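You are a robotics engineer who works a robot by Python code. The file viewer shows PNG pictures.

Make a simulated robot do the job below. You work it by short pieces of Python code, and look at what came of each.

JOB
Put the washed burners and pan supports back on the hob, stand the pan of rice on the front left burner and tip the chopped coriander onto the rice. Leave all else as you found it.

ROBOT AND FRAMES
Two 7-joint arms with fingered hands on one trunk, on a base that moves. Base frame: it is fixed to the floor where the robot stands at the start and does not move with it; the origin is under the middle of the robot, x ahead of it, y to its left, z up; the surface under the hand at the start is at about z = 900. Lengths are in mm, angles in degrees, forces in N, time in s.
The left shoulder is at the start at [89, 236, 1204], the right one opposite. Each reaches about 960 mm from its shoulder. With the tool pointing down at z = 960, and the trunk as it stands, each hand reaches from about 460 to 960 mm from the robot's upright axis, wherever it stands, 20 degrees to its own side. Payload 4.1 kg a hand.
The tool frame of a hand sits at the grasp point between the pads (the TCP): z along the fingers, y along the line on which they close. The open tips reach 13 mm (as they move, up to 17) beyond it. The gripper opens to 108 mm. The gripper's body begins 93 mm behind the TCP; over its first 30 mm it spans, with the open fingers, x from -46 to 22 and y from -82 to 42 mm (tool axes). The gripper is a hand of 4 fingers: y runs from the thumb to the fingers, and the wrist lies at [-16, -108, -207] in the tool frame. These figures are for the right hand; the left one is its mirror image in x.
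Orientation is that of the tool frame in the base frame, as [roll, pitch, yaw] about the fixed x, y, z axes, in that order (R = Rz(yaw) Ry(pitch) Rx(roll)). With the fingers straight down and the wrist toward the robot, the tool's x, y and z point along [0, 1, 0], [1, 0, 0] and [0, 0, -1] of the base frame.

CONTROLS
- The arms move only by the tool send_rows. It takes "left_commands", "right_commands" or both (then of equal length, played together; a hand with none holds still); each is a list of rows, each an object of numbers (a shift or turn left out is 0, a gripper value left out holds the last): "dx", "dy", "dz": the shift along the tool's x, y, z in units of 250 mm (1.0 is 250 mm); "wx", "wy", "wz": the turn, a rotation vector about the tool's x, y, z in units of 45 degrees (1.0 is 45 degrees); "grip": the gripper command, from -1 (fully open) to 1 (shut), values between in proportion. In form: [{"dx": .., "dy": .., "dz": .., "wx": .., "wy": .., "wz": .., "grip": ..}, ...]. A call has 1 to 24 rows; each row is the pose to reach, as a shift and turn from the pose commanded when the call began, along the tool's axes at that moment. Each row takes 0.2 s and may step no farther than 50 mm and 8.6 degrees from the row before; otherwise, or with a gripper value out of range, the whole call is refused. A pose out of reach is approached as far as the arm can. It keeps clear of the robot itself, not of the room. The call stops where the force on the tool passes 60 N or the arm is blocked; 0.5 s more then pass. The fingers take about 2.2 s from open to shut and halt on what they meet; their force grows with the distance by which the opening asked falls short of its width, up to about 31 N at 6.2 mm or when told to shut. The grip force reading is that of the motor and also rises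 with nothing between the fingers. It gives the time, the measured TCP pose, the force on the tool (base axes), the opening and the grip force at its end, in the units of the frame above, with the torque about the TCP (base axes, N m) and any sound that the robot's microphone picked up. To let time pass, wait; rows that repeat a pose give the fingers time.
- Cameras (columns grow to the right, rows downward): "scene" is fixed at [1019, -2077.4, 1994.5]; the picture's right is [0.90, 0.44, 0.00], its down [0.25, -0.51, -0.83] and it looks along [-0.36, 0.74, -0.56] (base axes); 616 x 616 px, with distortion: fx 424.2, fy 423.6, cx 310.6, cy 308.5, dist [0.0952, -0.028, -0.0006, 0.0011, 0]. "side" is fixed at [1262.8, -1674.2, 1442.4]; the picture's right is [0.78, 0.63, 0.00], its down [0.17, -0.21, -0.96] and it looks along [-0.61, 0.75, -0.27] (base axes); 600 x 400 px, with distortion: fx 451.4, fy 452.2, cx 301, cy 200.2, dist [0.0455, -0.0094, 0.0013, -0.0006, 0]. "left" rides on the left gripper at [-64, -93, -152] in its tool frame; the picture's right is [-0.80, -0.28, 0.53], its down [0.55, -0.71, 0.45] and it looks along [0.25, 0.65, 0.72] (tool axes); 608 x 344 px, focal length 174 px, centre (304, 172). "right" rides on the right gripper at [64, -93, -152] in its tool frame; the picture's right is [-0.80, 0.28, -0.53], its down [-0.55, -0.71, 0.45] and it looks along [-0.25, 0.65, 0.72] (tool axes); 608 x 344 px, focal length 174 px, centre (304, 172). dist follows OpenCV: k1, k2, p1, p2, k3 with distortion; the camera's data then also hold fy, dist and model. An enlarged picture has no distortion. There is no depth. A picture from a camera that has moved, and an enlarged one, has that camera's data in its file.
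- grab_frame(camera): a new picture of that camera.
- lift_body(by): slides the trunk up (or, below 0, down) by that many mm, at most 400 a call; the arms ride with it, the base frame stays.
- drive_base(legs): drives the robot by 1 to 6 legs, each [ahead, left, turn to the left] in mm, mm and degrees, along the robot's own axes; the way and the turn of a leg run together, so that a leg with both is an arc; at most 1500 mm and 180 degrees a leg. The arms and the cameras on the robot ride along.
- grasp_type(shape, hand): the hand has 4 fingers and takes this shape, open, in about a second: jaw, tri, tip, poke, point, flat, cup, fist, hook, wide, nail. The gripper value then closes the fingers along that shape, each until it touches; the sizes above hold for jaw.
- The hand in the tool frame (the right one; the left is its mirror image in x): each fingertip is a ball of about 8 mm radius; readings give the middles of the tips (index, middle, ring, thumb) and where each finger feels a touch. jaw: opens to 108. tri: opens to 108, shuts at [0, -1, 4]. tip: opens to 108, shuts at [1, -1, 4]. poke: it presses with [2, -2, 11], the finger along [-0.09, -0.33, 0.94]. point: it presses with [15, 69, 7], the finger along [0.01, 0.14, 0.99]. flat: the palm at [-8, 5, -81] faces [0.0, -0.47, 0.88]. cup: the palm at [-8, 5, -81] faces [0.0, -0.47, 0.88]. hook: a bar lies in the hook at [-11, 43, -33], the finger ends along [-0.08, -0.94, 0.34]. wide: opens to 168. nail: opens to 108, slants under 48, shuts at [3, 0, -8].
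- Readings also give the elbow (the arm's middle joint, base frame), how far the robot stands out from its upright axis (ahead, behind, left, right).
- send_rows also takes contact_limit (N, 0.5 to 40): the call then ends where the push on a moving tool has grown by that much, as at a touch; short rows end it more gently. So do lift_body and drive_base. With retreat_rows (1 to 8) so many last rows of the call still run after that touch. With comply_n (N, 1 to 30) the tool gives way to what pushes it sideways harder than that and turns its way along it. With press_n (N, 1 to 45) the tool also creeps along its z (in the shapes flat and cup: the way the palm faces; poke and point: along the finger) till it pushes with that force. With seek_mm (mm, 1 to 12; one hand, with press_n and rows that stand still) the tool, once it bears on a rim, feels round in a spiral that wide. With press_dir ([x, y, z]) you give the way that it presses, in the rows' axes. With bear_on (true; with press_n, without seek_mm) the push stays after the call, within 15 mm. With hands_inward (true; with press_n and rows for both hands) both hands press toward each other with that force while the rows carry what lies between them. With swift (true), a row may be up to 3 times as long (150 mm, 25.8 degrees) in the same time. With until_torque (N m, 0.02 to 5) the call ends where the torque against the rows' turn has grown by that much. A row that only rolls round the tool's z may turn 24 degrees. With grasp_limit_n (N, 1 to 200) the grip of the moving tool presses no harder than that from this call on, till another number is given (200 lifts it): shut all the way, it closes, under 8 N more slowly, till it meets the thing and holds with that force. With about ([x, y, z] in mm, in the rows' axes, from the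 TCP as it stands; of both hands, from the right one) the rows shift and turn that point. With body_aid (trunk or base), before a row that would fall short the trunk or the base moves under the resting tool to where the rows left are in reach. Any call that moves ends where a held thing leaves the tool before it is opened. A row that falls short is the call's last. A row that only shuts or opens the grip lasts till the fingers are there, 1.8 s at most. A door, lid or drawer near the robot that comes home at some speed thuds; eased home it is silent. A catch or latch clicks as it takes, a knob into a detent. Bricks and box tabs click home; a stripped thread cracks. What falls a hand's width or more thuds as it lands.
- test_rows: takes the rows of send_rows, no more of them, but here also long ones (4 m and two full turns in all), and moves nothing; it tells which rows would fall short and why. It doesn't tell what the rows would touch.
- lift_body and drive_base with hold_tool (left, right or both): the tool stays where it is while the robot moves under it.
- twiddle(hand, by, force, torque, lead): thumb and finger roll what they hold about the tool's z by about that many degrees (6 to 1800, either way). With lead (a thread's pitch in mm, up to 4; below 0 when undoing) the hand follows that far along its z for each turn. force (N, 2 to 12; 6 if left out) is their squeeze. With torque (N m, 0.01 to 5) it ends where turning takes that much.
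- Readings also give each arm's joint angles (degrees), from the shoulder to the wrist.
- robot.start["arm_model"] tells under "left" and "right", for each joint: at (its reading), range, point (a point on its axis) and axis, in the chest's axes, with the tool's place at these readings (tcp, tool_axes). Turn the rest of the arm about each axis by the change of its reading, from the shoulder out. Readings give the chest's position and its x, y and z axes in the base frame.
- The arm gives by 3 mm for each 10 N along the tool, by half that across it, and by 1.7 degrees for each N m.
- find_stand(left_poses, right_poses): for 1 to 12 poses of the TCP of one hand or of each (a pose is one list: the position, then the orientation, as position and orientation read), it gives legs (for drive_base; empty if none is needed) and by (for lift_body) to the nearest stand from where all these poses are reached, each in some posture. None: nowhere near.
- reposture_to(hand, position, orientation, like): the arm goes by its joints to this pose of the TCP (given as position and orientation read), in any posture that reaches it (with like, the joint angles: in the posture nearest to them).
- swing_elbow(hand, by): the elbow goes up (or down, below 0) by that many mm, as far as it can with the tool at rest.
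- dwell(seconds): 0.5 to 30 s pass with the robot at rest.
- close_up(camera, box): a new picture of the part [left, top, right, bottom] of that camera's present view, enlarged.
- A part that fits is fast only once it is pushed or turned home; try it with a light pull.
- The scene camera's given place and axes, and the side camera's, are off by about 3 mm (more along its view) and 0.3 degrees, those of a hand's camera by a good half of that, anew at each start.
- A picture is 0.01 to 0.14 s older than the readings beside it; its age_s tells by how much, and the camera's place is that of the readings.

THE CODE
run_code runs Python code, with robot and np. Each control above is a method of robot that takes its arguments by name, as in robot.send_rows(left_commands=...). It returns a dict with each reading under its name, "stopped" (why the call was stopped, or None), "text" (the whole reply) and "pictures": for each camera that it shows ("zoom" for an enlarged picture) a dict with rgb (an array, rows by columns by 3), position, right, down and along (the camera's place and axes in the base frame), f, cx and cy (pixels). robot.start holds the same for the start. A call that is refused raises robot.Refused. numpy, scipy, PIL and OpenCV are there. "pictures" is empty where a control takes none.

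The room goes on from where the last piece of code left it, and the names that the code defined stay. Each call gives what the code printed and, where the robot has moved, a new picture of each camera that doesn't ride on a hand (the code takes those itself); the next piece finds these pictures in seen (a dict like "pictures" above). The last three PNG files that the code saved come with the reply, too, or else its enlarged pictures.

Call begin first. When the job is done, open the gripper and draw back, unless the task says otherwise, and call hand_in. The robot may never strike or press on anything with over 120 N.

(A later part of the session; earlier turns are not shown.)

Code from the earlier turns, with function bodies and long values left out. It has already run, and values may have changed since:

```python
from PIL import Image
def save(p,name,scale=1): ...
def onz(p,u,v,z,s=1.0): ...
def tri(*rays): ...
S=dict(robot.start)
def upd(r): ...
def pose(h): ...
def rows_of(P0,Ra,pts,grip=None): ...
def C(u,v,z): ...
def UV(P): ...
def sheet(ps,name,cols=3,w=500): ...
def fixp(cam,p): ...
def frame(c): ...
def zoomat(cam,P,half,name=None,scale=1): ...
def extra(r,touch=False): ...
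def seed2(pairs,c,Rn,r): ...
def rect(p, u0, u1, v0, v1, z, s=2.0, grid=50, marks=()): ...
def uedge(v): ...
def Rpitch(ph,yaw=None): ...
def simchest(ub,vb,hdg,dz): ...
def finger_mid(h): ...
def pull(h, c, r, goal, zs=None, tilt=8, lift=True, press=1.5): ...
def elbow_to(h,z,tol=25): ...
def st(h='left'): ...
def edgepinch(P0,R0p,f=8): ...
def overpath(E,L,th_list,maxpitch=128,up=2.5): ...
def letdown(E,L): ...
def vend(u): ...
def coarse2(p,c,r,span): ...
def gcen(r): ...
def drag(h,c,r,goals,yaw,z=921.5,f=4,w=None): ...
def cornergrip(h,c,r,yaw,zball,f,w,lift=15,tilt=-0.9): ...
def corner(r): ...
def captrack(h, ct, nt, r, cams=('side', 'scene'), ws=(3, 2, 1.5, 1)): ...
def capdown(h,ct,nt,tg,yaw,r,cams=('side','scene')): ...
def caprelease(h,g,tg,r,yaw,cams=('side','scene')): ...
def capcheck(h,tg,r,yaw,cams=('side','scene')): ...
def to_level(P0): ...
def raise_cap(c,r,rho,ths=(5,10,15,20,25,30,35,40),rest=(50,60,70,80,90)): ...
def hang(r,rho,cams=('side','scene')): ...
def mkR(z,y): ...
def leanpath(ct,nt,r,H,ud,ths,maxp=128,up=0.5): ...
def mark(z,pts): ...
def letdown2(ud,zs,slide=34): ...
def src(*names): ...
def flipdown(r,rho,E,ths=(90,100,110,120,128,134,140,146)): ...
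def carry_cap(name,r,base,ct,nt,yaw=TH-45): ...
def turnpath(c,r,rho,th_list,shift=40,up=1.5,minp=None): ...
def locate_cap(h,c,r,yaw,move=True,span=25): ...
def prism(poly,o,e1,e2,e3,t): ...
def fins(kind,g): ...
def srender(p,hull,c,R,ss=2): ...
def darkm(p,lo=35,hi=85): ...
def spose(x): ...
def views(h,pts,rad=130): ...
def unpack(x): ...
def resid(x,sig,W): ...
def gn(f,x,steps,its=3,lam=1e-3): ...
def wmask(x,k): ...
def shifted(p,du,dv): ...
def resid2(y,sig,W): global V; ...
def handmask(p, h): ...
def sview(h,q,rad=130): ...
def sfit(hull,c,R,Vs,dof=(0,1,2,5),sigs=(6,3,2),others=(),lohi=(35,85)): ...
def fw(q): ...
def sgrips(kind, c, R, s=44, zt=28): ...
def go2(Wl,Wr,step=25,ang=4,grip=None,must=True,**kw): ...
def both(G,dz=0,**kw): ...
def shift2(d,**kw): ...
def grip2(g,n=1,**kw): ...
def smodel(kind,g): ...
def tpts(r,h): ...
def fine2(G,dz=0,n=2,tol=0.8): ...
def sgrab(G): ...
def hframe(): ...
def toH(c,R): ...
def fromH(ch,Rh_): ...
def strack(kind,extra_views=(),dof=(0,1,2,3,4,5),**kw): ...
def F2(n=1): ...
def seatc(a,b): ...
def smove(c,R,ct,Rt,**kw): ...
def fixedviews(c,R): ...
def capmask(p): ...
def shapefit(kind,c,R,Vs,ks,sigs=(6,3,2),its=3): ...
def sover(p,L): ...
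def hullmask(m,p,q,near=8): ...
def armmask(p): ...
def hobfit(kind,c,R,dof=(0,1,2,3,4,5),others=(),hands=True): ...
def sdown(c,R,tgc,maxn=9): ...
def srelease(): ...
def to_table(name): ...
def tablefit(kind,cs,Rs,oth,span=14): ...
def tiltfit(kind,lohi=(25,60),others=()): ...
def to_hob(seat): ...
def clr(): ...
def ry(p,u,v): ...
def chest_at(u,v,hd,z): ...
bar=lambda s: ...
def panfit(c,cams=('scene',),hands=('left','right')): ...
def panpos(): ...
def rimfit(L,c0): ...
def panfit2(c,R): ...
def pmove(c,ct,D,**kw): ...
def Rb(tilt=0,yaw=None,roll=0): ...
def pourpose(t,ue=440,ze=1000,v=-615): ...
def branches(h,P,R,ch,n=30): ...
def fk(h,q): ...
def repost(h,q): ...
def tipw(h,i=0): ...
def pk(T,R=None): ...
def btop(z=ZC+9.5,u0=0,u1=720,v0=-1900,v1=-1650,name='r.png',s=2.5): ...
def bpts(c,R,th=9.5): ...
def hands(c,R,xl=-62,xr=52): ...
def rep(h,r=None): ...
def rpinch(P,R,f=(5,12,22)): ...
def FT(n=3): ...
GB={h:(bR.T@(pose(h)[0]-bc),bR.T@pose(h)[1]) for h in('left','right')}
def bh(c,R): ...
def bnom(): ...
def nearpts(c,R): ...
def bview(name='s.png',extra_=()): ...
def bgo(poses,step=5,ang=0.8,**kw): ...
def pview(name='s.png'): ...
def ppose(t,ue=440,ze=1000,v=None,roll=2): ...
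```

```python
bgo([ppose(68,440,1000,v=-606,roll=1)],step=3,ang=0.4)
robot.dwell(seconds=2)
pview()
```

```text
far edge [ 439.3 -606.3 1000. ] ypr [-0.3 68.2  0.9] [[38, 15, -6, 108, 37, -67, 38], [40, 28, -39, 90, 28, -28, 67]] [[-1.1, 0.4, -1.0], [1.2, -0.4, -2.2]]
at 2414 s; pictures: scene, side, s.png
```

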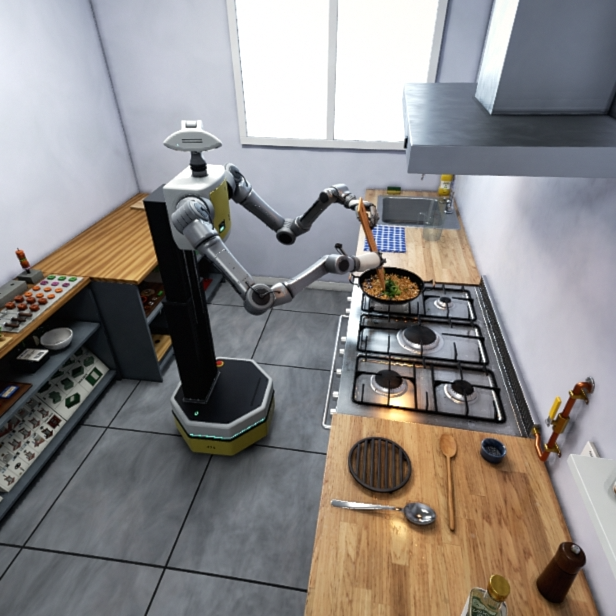

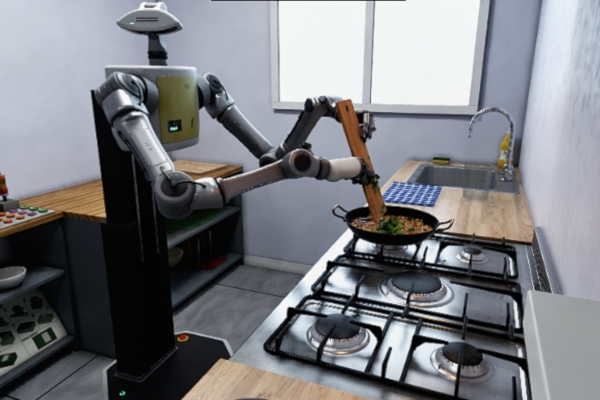

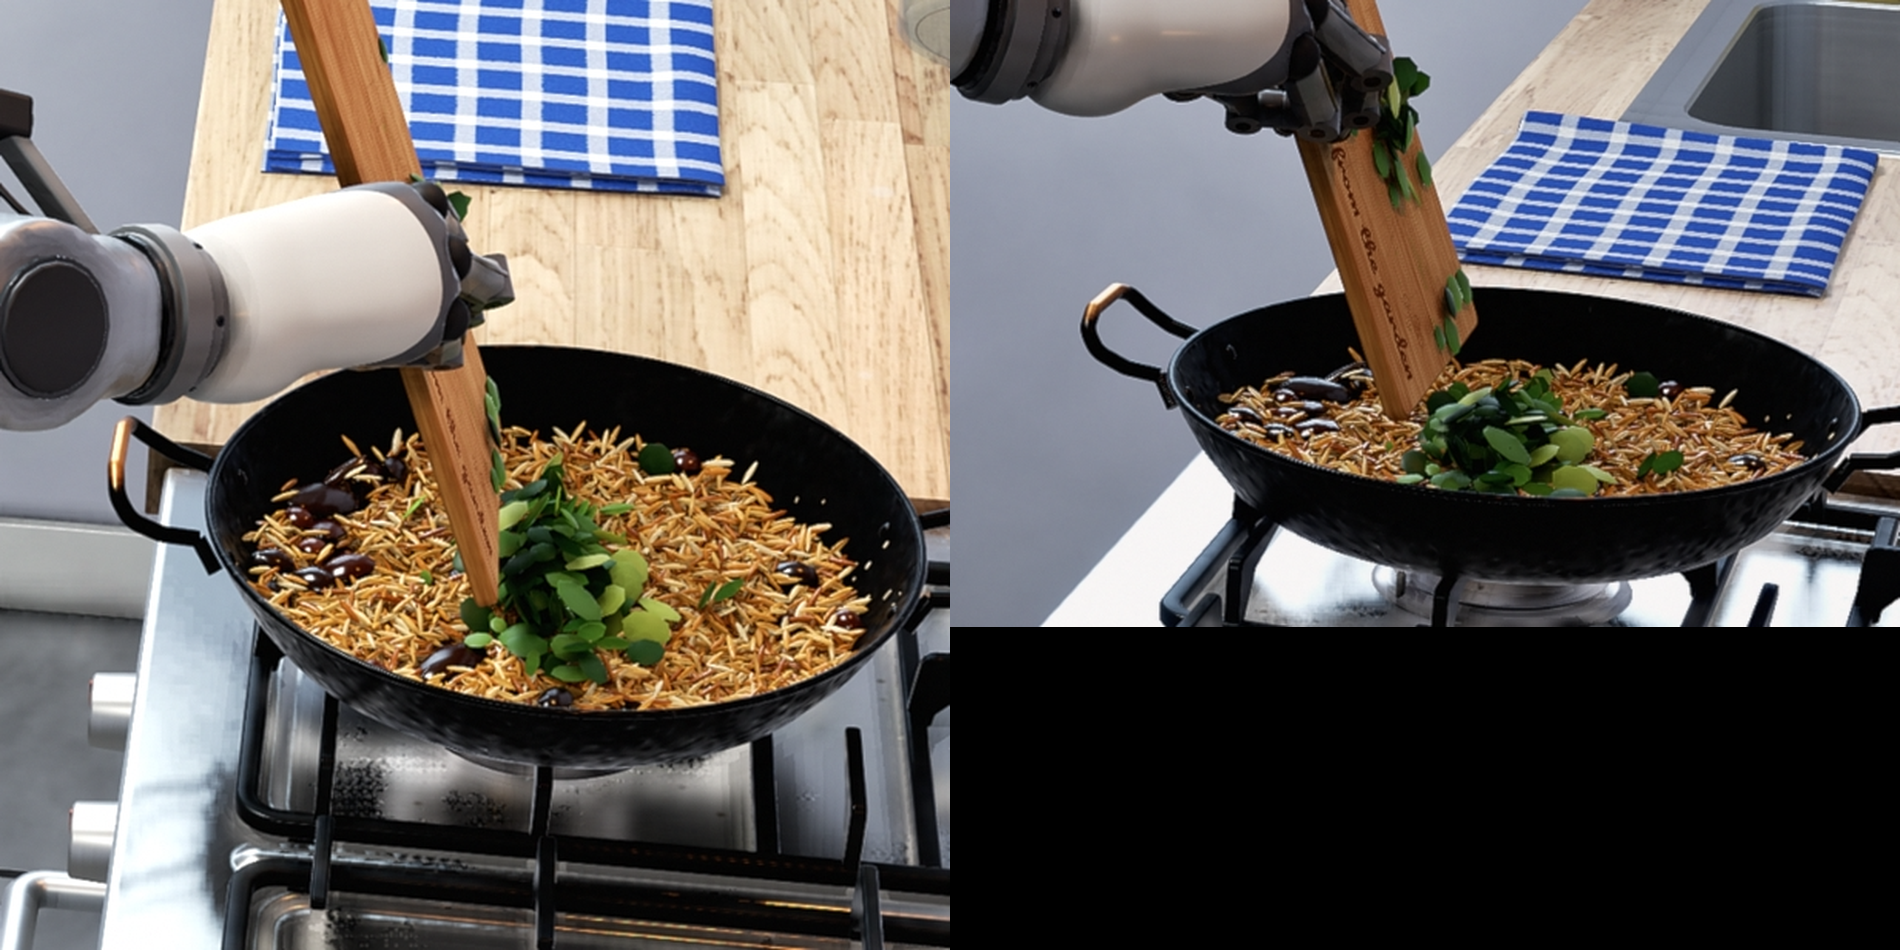

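```python
bgo([ppose(82,432,1000,v=-612,roll=0.5)],step=3,ang=0.5)
robot.dwell(seconds=2)
pview();print([np.round(UV(np.array(S[h+'_elbow']))) for h in GB],[S[h+'_grip_width'] for h in GB])
```

```text
far edge [ 430.1 -613.   999. ] ypr [-0.5 82.5  0.5] [[50, 16, -5, 92, 42, -76, 43], [50, 32, -43, 85, 47, -36, 67]] [[0.7, 0.1, -2.8], [-0.5, 0.0, -0.9]]
[array([   1., -359., 1162.]), array([   -8., -1024.,  1181.])] [1.8, 1.1]
at 2423 s; pictures: scene, side, s.png
```

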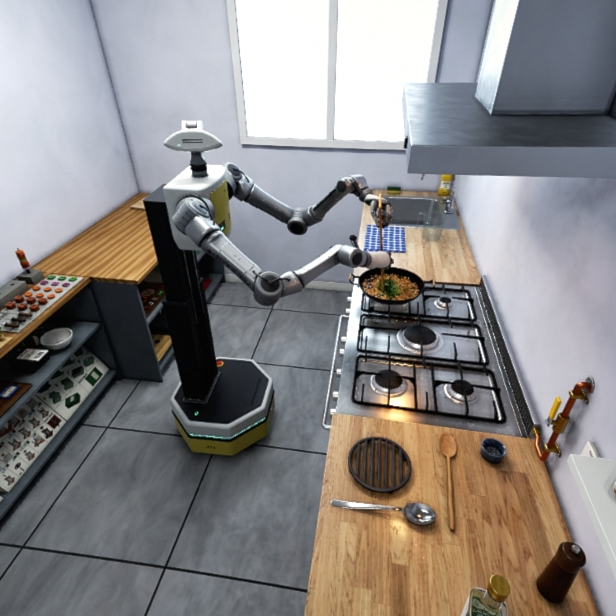

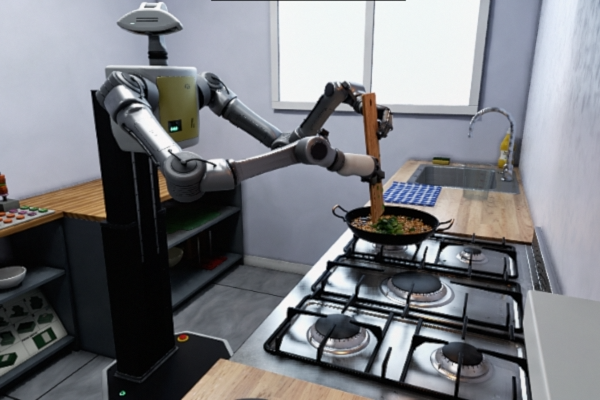

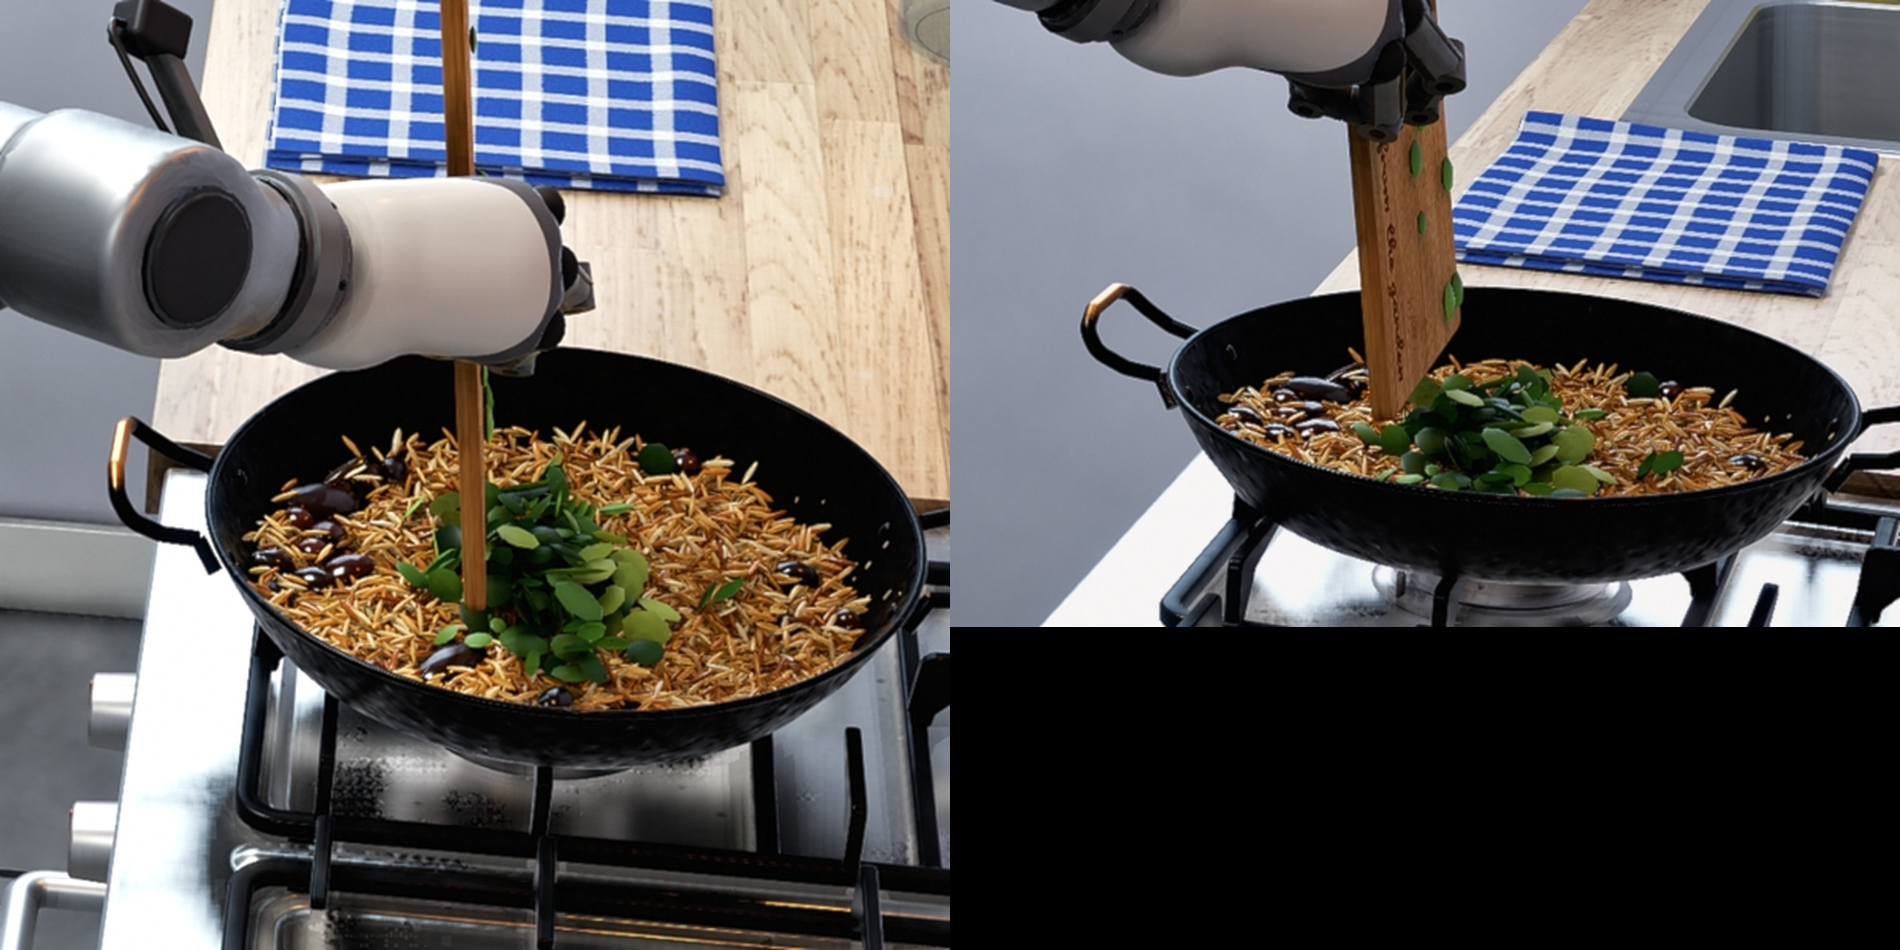

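```python
Gs=[bh(*ppose(t,425,1002,v=-614,roll=0)) for t in (90,98,106,112)]
rows={h+'_commands':rows_of(*pose(h),[g[h] for g in Gs],None) for h in GB}
print(robot.test_rows(**rows)['text'])
bgo([ppose(90,428,1002,v=-614,roll=0),ppose(98,425,1002,v=-614,roll=0)],step=3,ang=0.5)
robot.dwell(seconds=2)
pview();print([np.round(UV(np.array(S[h+'_elbow']))) for h in GB],[S[h+'_grip_width'] for h in GB])
```

```text
left hand would fall short: row 3, 4 (row 3: the arm is stretched; short by 6.0 mm and 1.0 degrees; no clear posture reaches the last pose from here; it does with the base 200.0 mm ahead and 0.0 to the left; it does with the tool turned by [14.0, -18.0, 20.0] degrees about the base axes; with body_aid the robot looks for a place from which the rows are in reach)
left fingertips at the last pose, as now bent (base frame): [[677.0, -381.0, 1237.0], [668.0, -369.0, 1225.0], [651.0, -306.0, 1267.0], [656.0, -380.0, 1239.0]]
right fingertips at the last pose, as now bent (base frame): [[666.0, -483.0, 1128.0], [665.0, -496.0, 1115.0], [687.0, -561.0, 1152.0], [649.0, -494.0, 1129.0]]
far edge [ 430.3 -613.3 1001.2] ypr [179.3  83.1 178.3] [[67, 17, -5, 61, 50, -79, 41], [62, 30, -44, 69, 71, -47, 58]] [[1.7, -0.9, -3.7], [-0.4, 2.3, 0.2]]
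[array([  56., -378., 1265.]), array([  39., -988., 1242.])] [1.8, 0.7]
at 2433 s; pictures: scene, side, s.png
```

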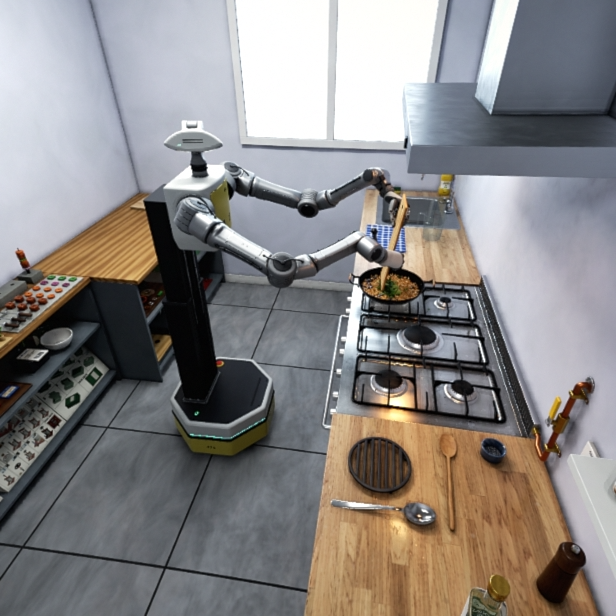

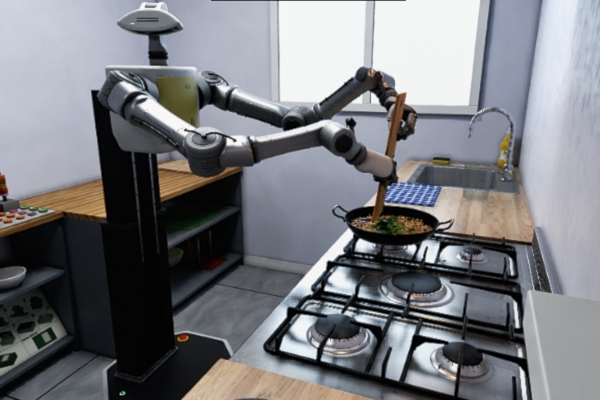

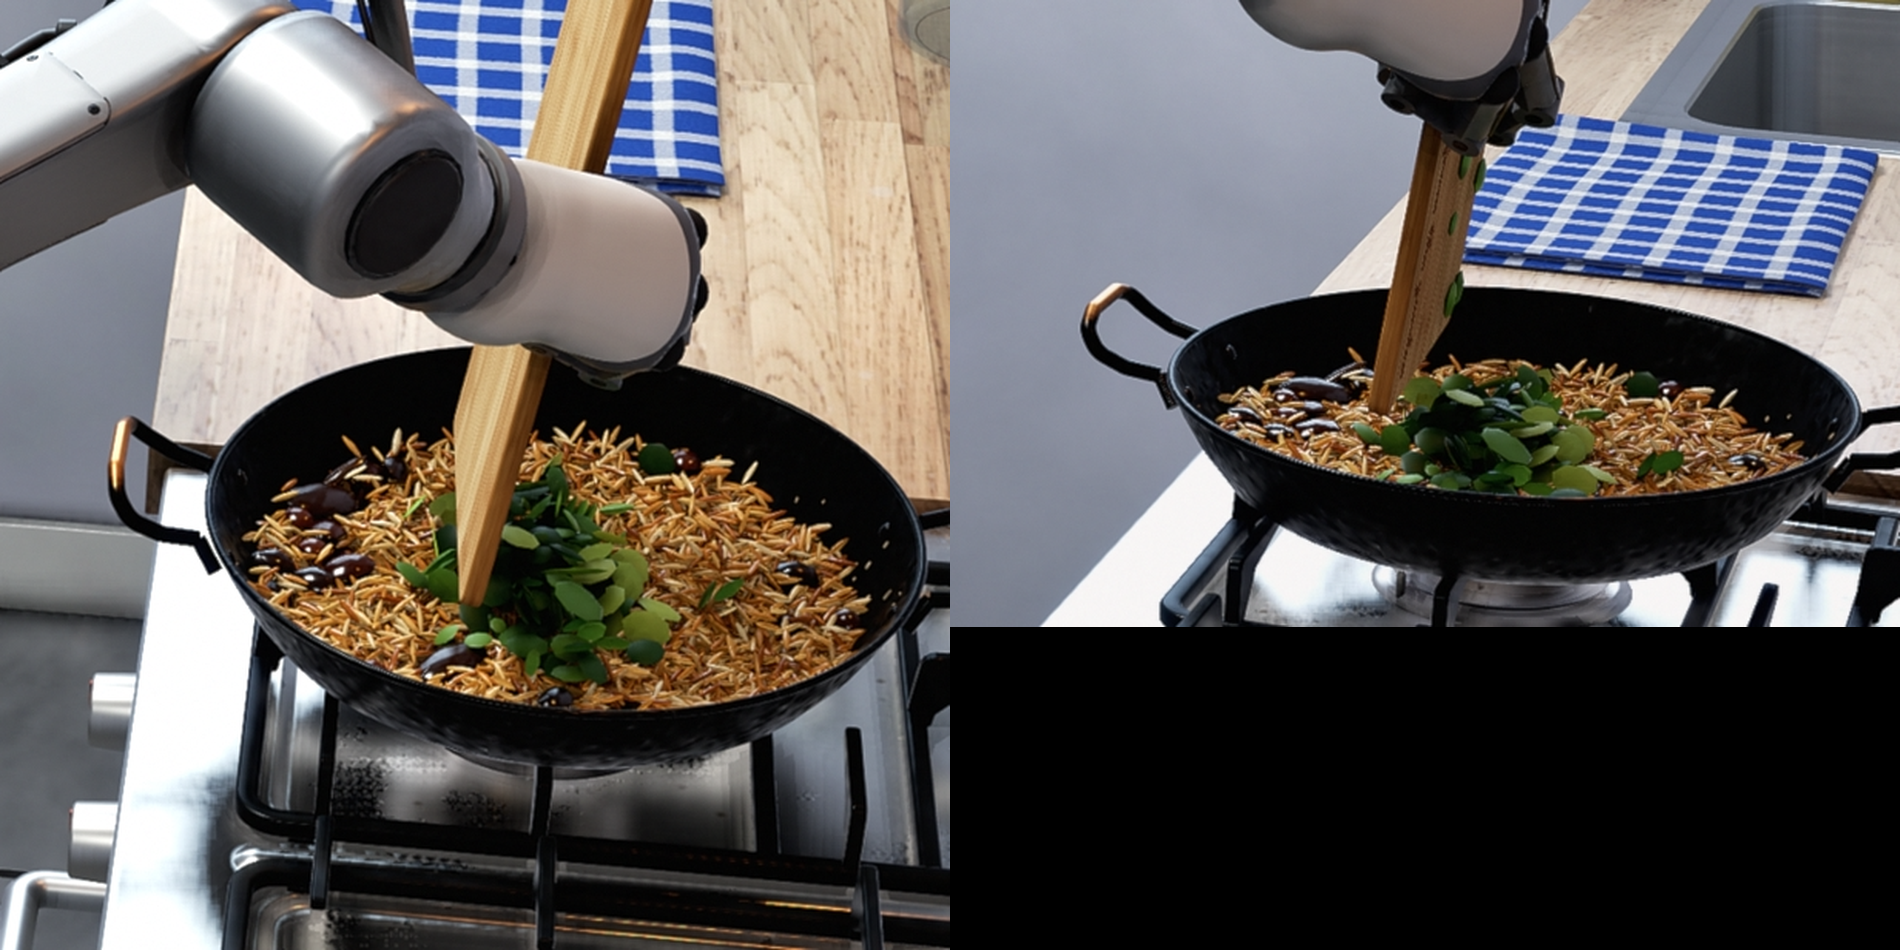

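```python
bgo([ppose(90,430,1008,v=-614,roll=0)],step=4,ang=1)
def shake(d,n=4,pat=(1,0),**kw):
    rows={}
    for h in GB:
        P,R=pose(h);rows[h+'_commands']=rows_of(P,R,[(P+np.array(d)*k,R) for i in range(n) for k in pat]+[(P,R)],None)
    r=upd(robot.send_rows(**rows,**kw));extra(r);return r
shake([0,0,40.],4)
robot.dwell(seconds=1)
pview();print([S[h+'_grip_width'] for h in GB])
c,R=bview('b.png',extra_=[zoomat('side',C(430,-600,1110),130)])
```

```text
far edge [ 427.1 -613.8 1010.2] ypr [-178.8   89.2 -178.2] [[59, 17, -5, 79, 46, -79, 44], [56, 32, -43, 79, 59, -42, 64]] [[0.2, 0.4, -0.1], [-0.8, -1.4, -2.7]]
[1.4, 1.1]
board [ 429.7 -613.7 1200.2] ypr [-178.8   89.2 -178.2]
at 2439 s; pictures: scene, side, s.png, b.png
```

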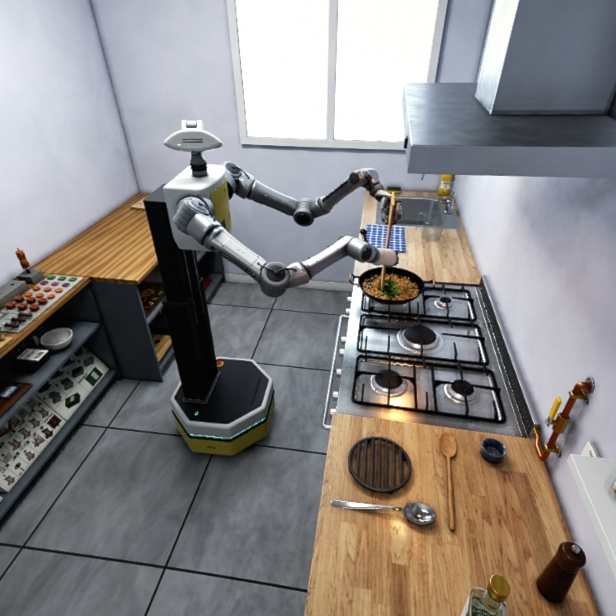

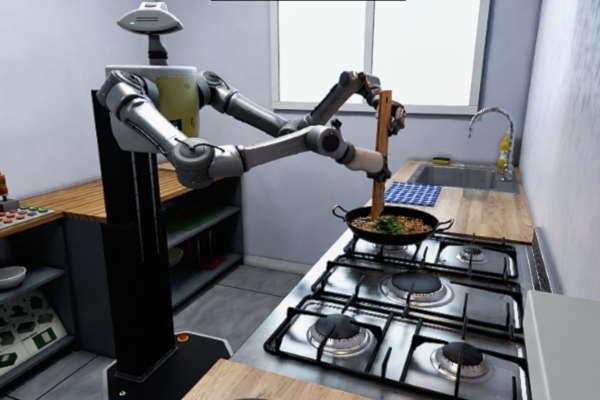

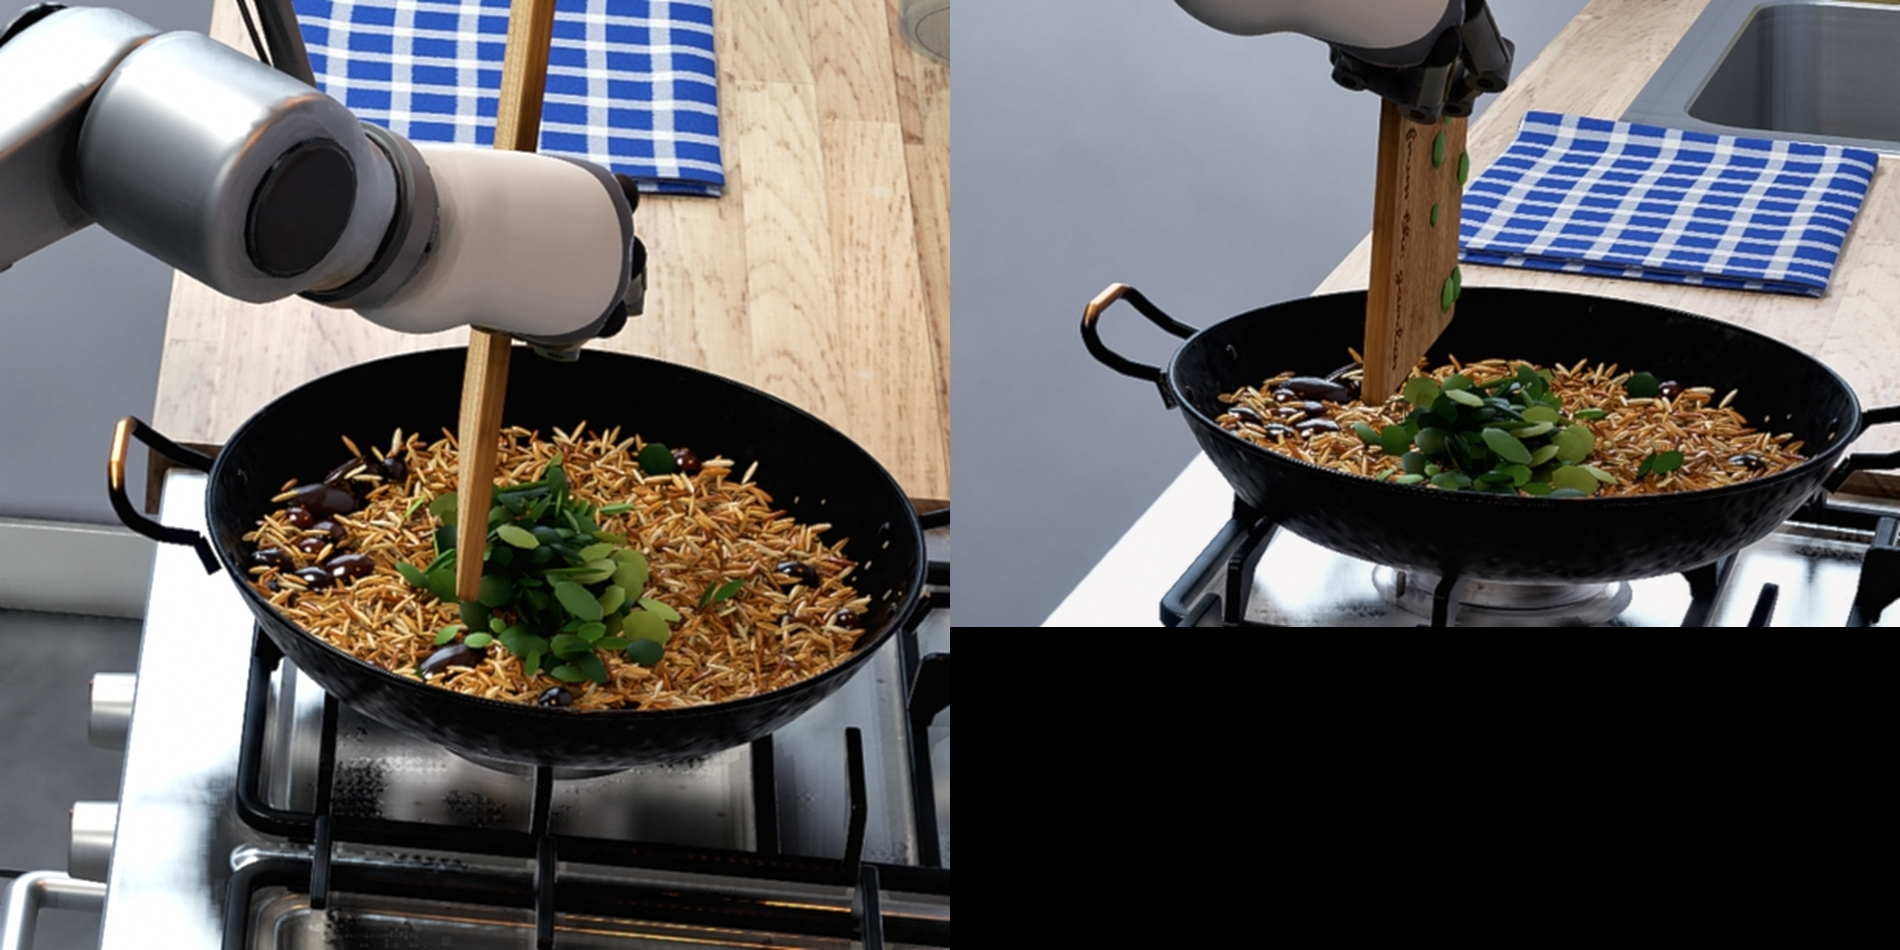

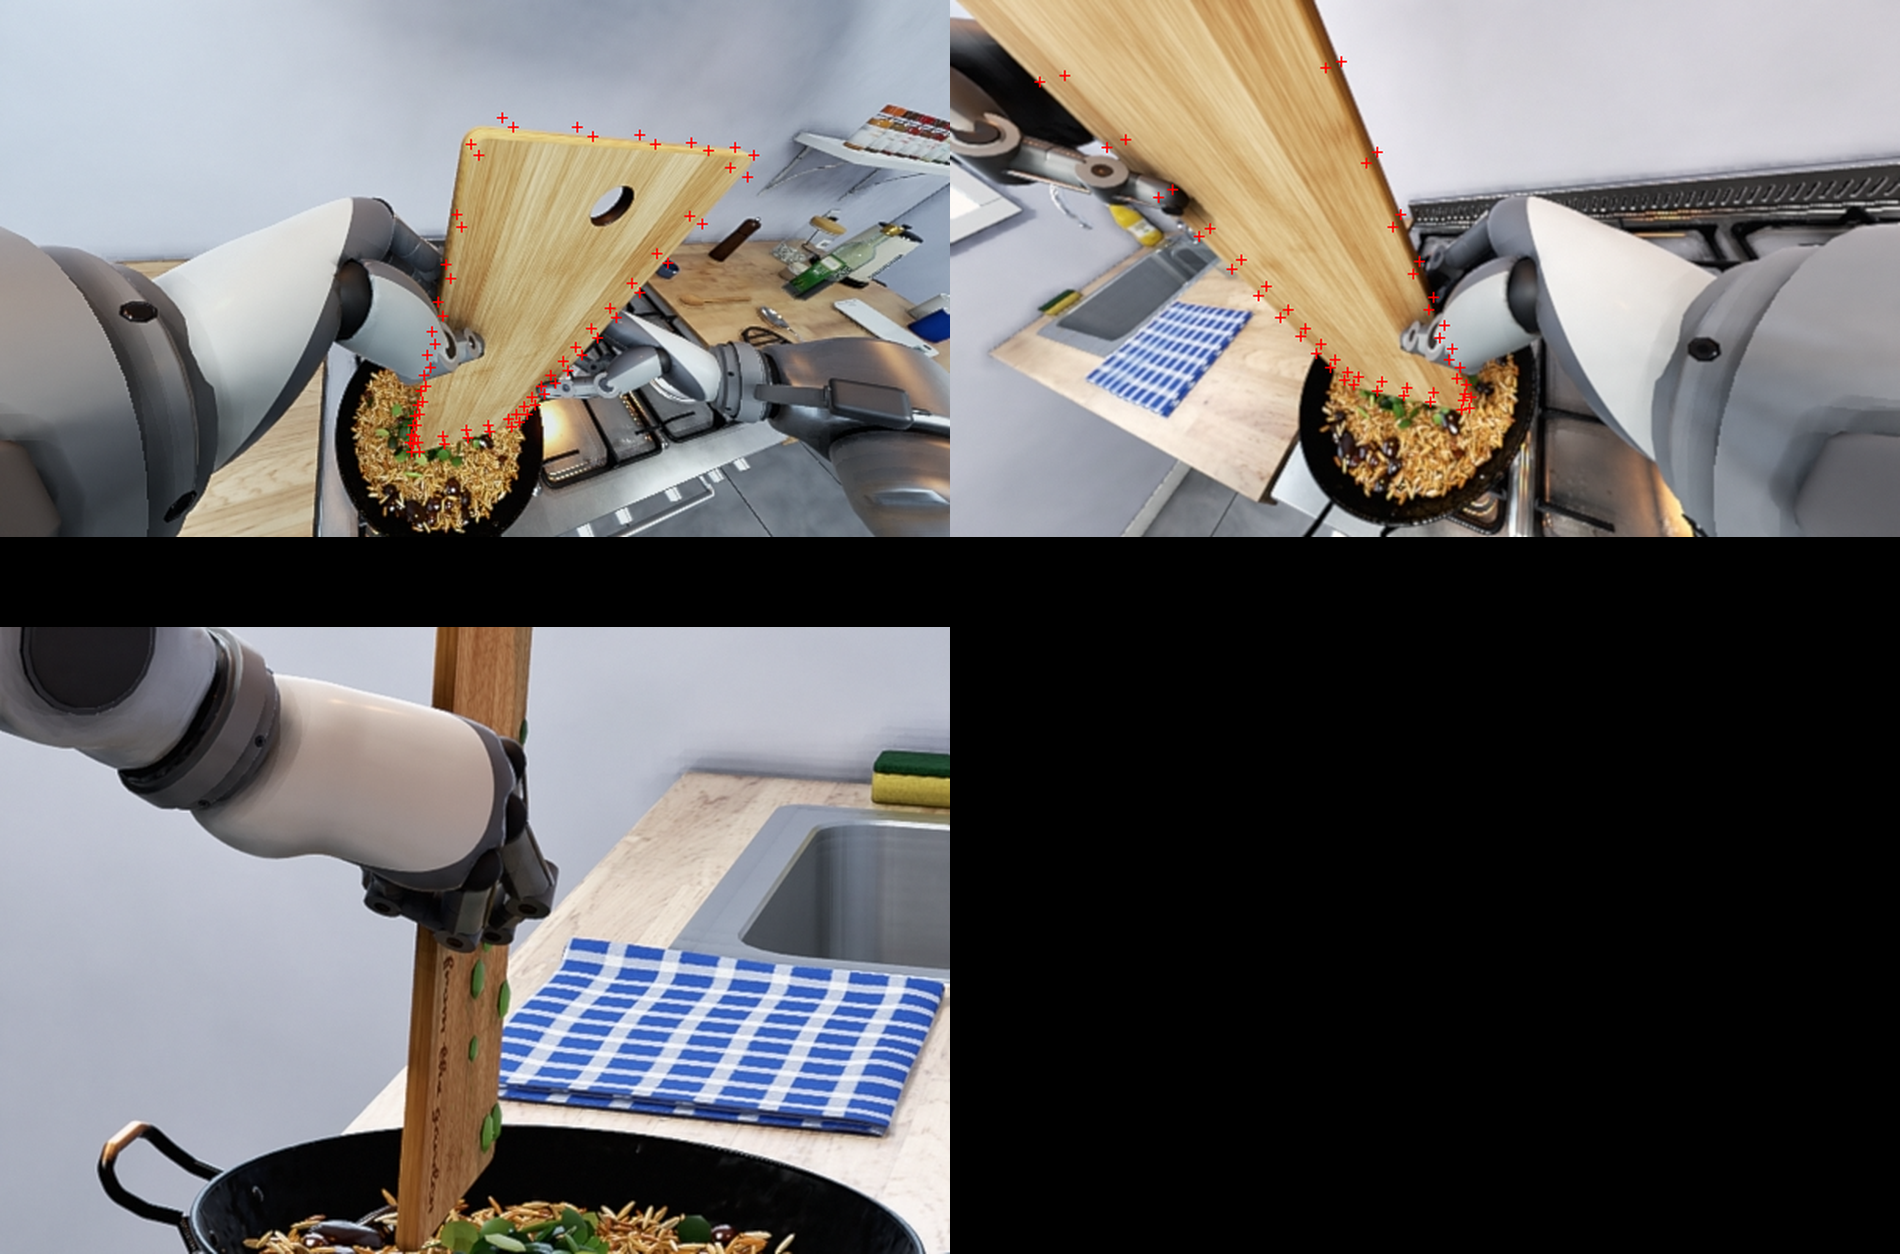

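```python
bgo([ppose(70,440,1020,v=-612,roll=0),ppose(50,445,1030,v=-612,roll=0),ppose(30,450,1050,v=-612,roll=0)],step=8,ang=2)
c,R=bview('b.png')
a=zoomat('scene',c+R@[90,0,0],130);b=zoomat('side',c+R@[90,0,0],100)
sheet([a,b],'s.png',2,950);pview('p.png');print([S[h+'_grip_width'] for h in GB])
```

```text
board [ 285.3 -611.6 1143.6] ypr [ 0.6 30.2  0.4]
far edge [ 449.4 -610.  1047.9] ypr [ 0.6 30.2  0.4] [[9, 18, -19, 122, 34, -19, 12], [23, 17, -30, 88, 5, 7, 45]] [[-1.5, 1.3, -0.6], [2.3, -2.2, -2.4]]
[2.1, 0.8]
at 2446 s; pictures: scene, side, b.png, s.png, p.png
```

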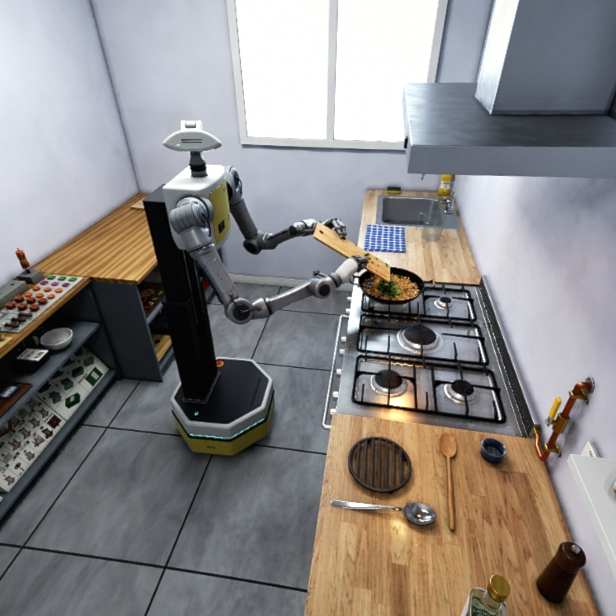

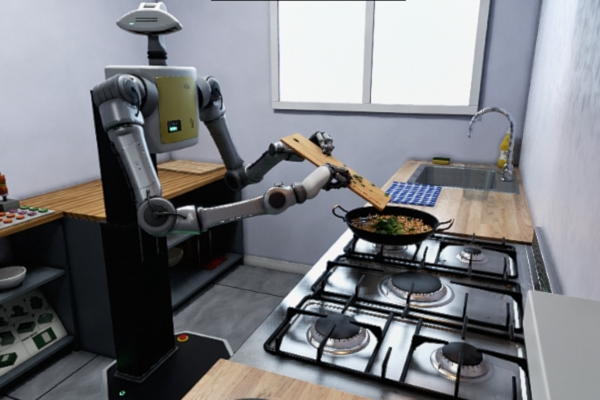

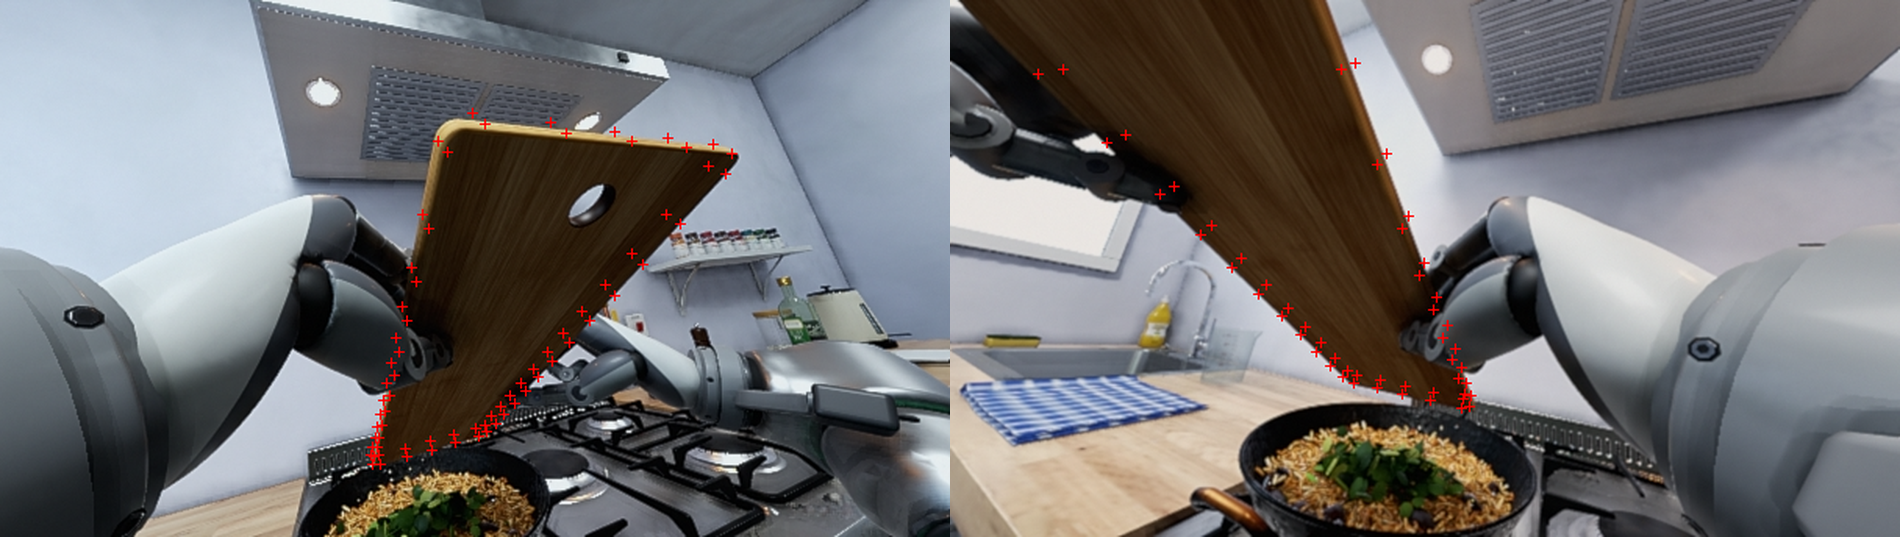

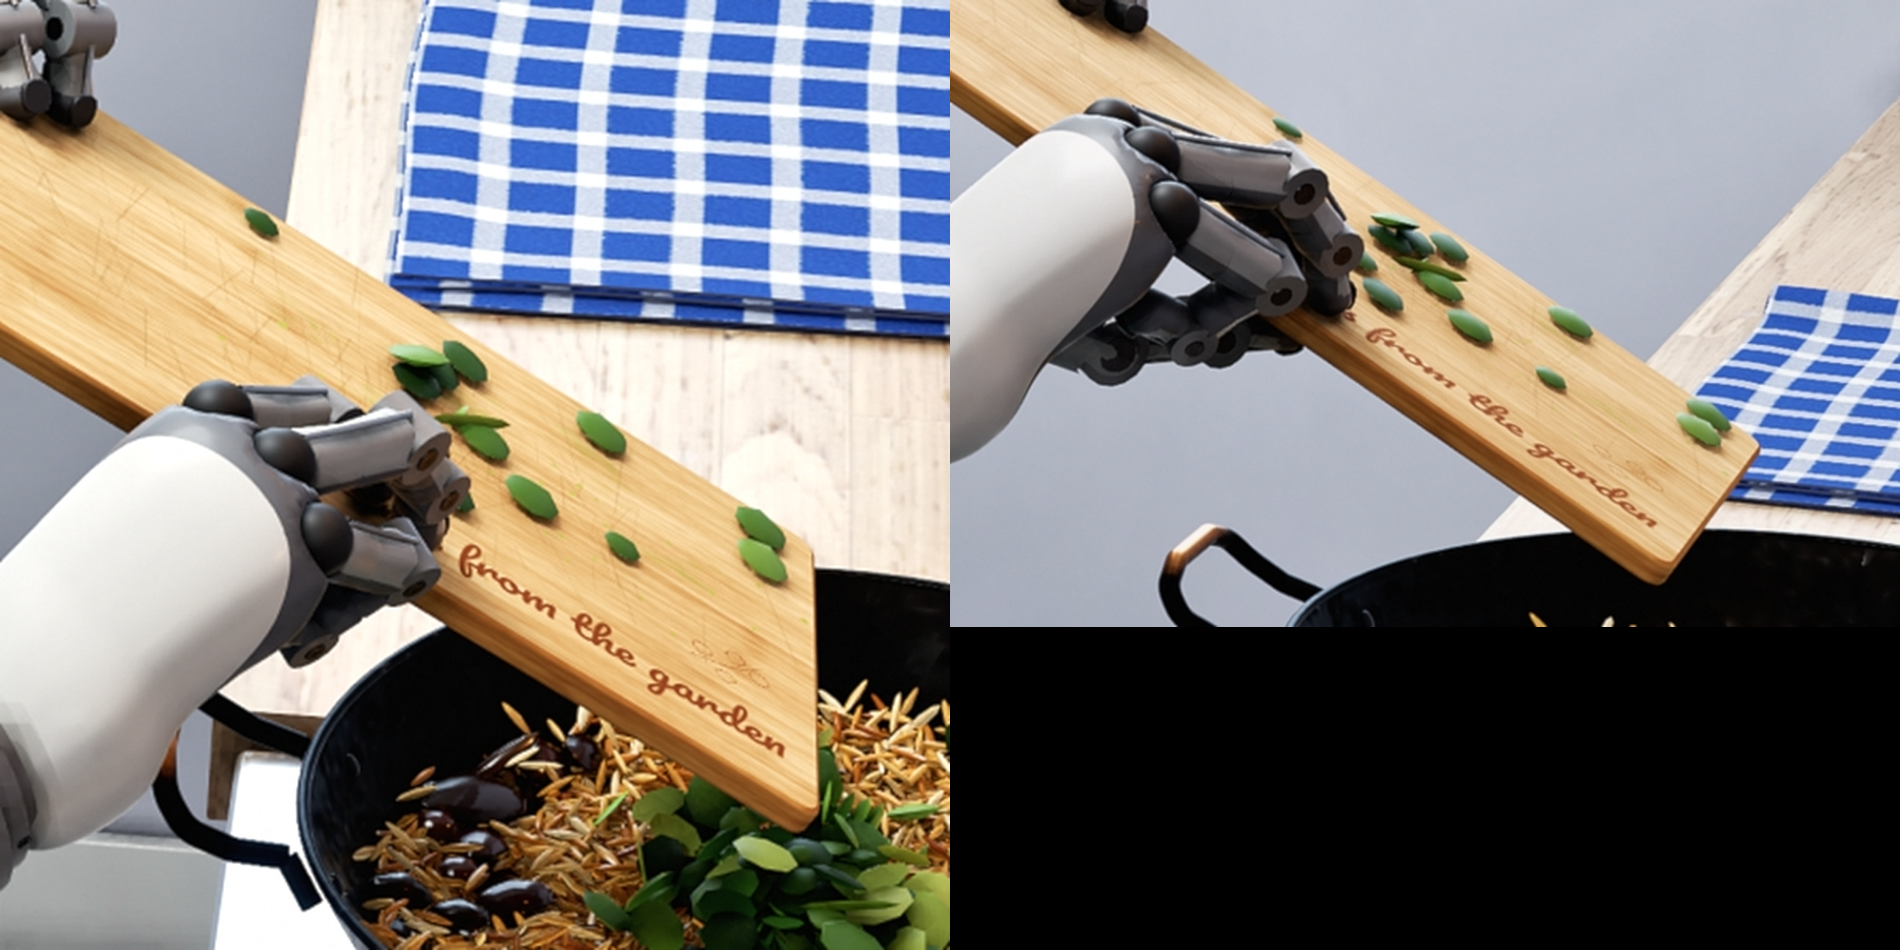

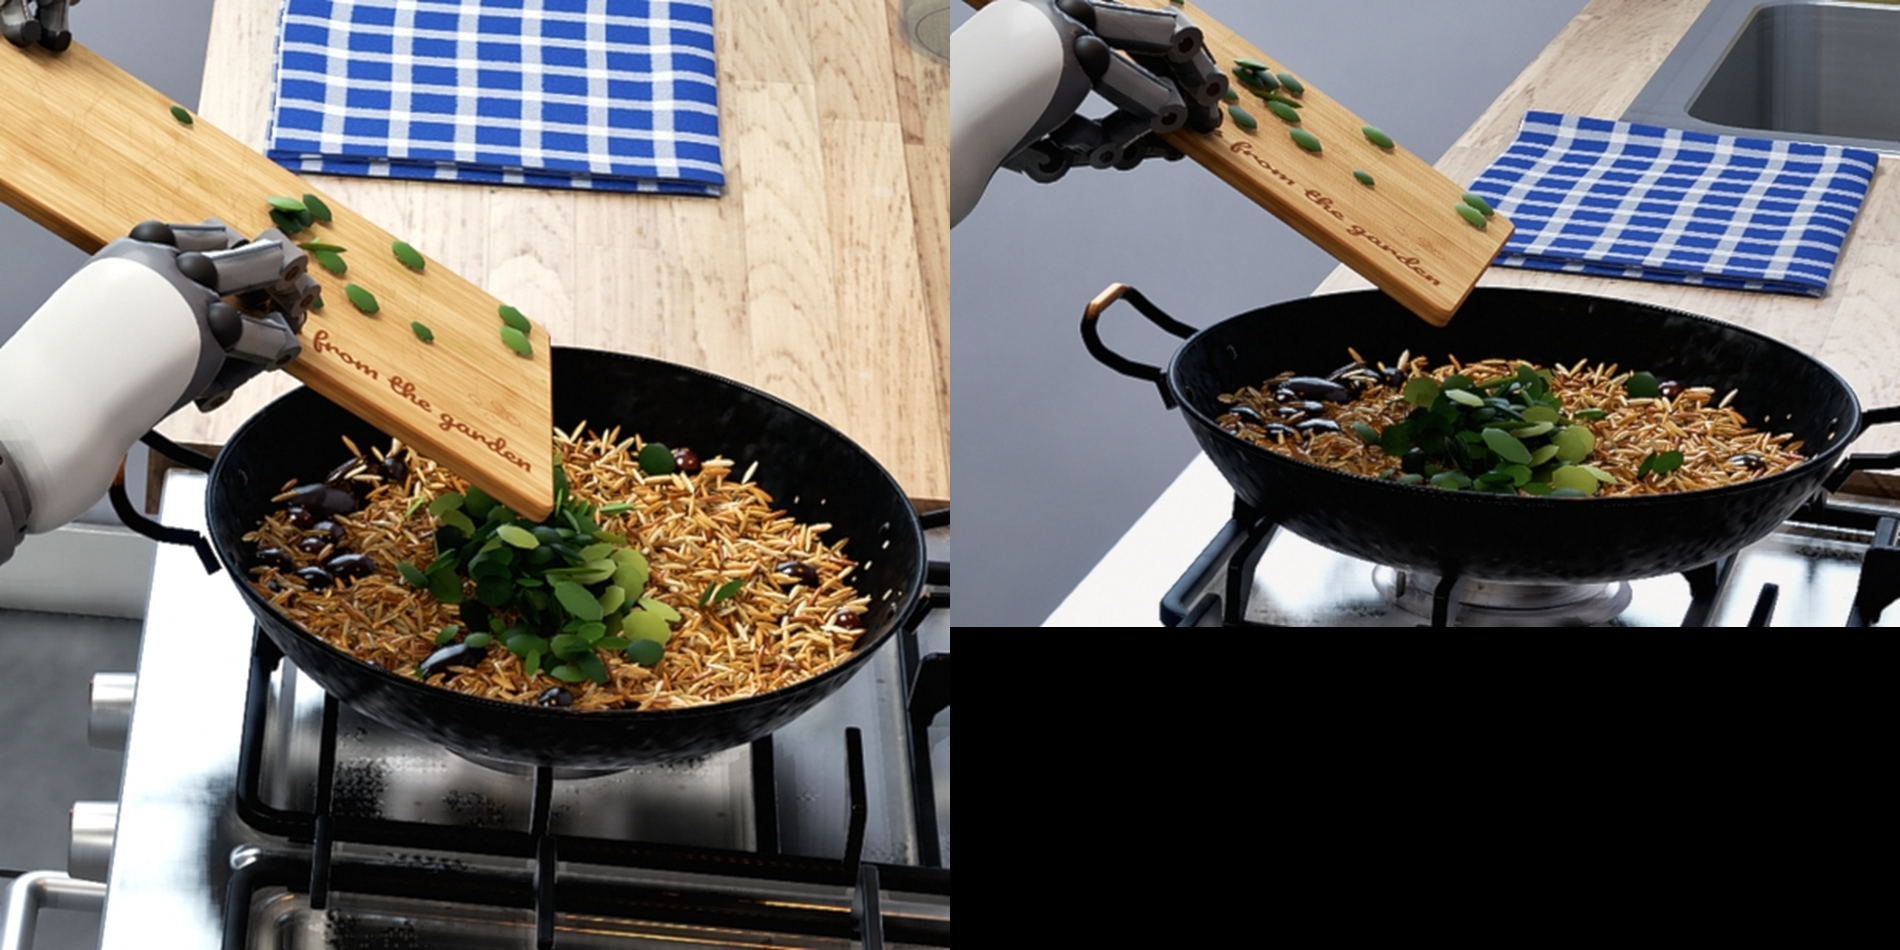

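```python
ps=frame('scene');pr=frame('right');pl=frame('left')
for z in (1550,1600,1650): print(z,UV(onz(ps,409,172,z)),UV(onz(ps,405,147,z)))
k=608/950
print(tri(ry(ps,409,172),ry(pl,*(np.array([0,0])+[430,52]))))
Image.fromarray(np.asarray(pl['rgb']).astype(np.uint8)).resize((1824,1032),Image.LANCZOS).save('l.png')
z=fixp('scene',robot.close_up(camera='scene',box=[380,70,500,190])['pictures']['zoom']);HZ=z;save(z,'h.png',1.5)
```

```text
1550 [ 461.4 -807.3 1550. ] [ 459.2 -484.6 1550. ]
1600 [ 447.4 -975.4 1600. ] [ 445.5 -689.2 1600. ]
1650 [  433.4 -1143.4  1650. ] [ 431.7 -893.8 1650. ]
(array([  773.4, -1048.6,  1691.3]), array([16.7, 16.7]))
at 2446 s; pictures: l.png, h.png
```

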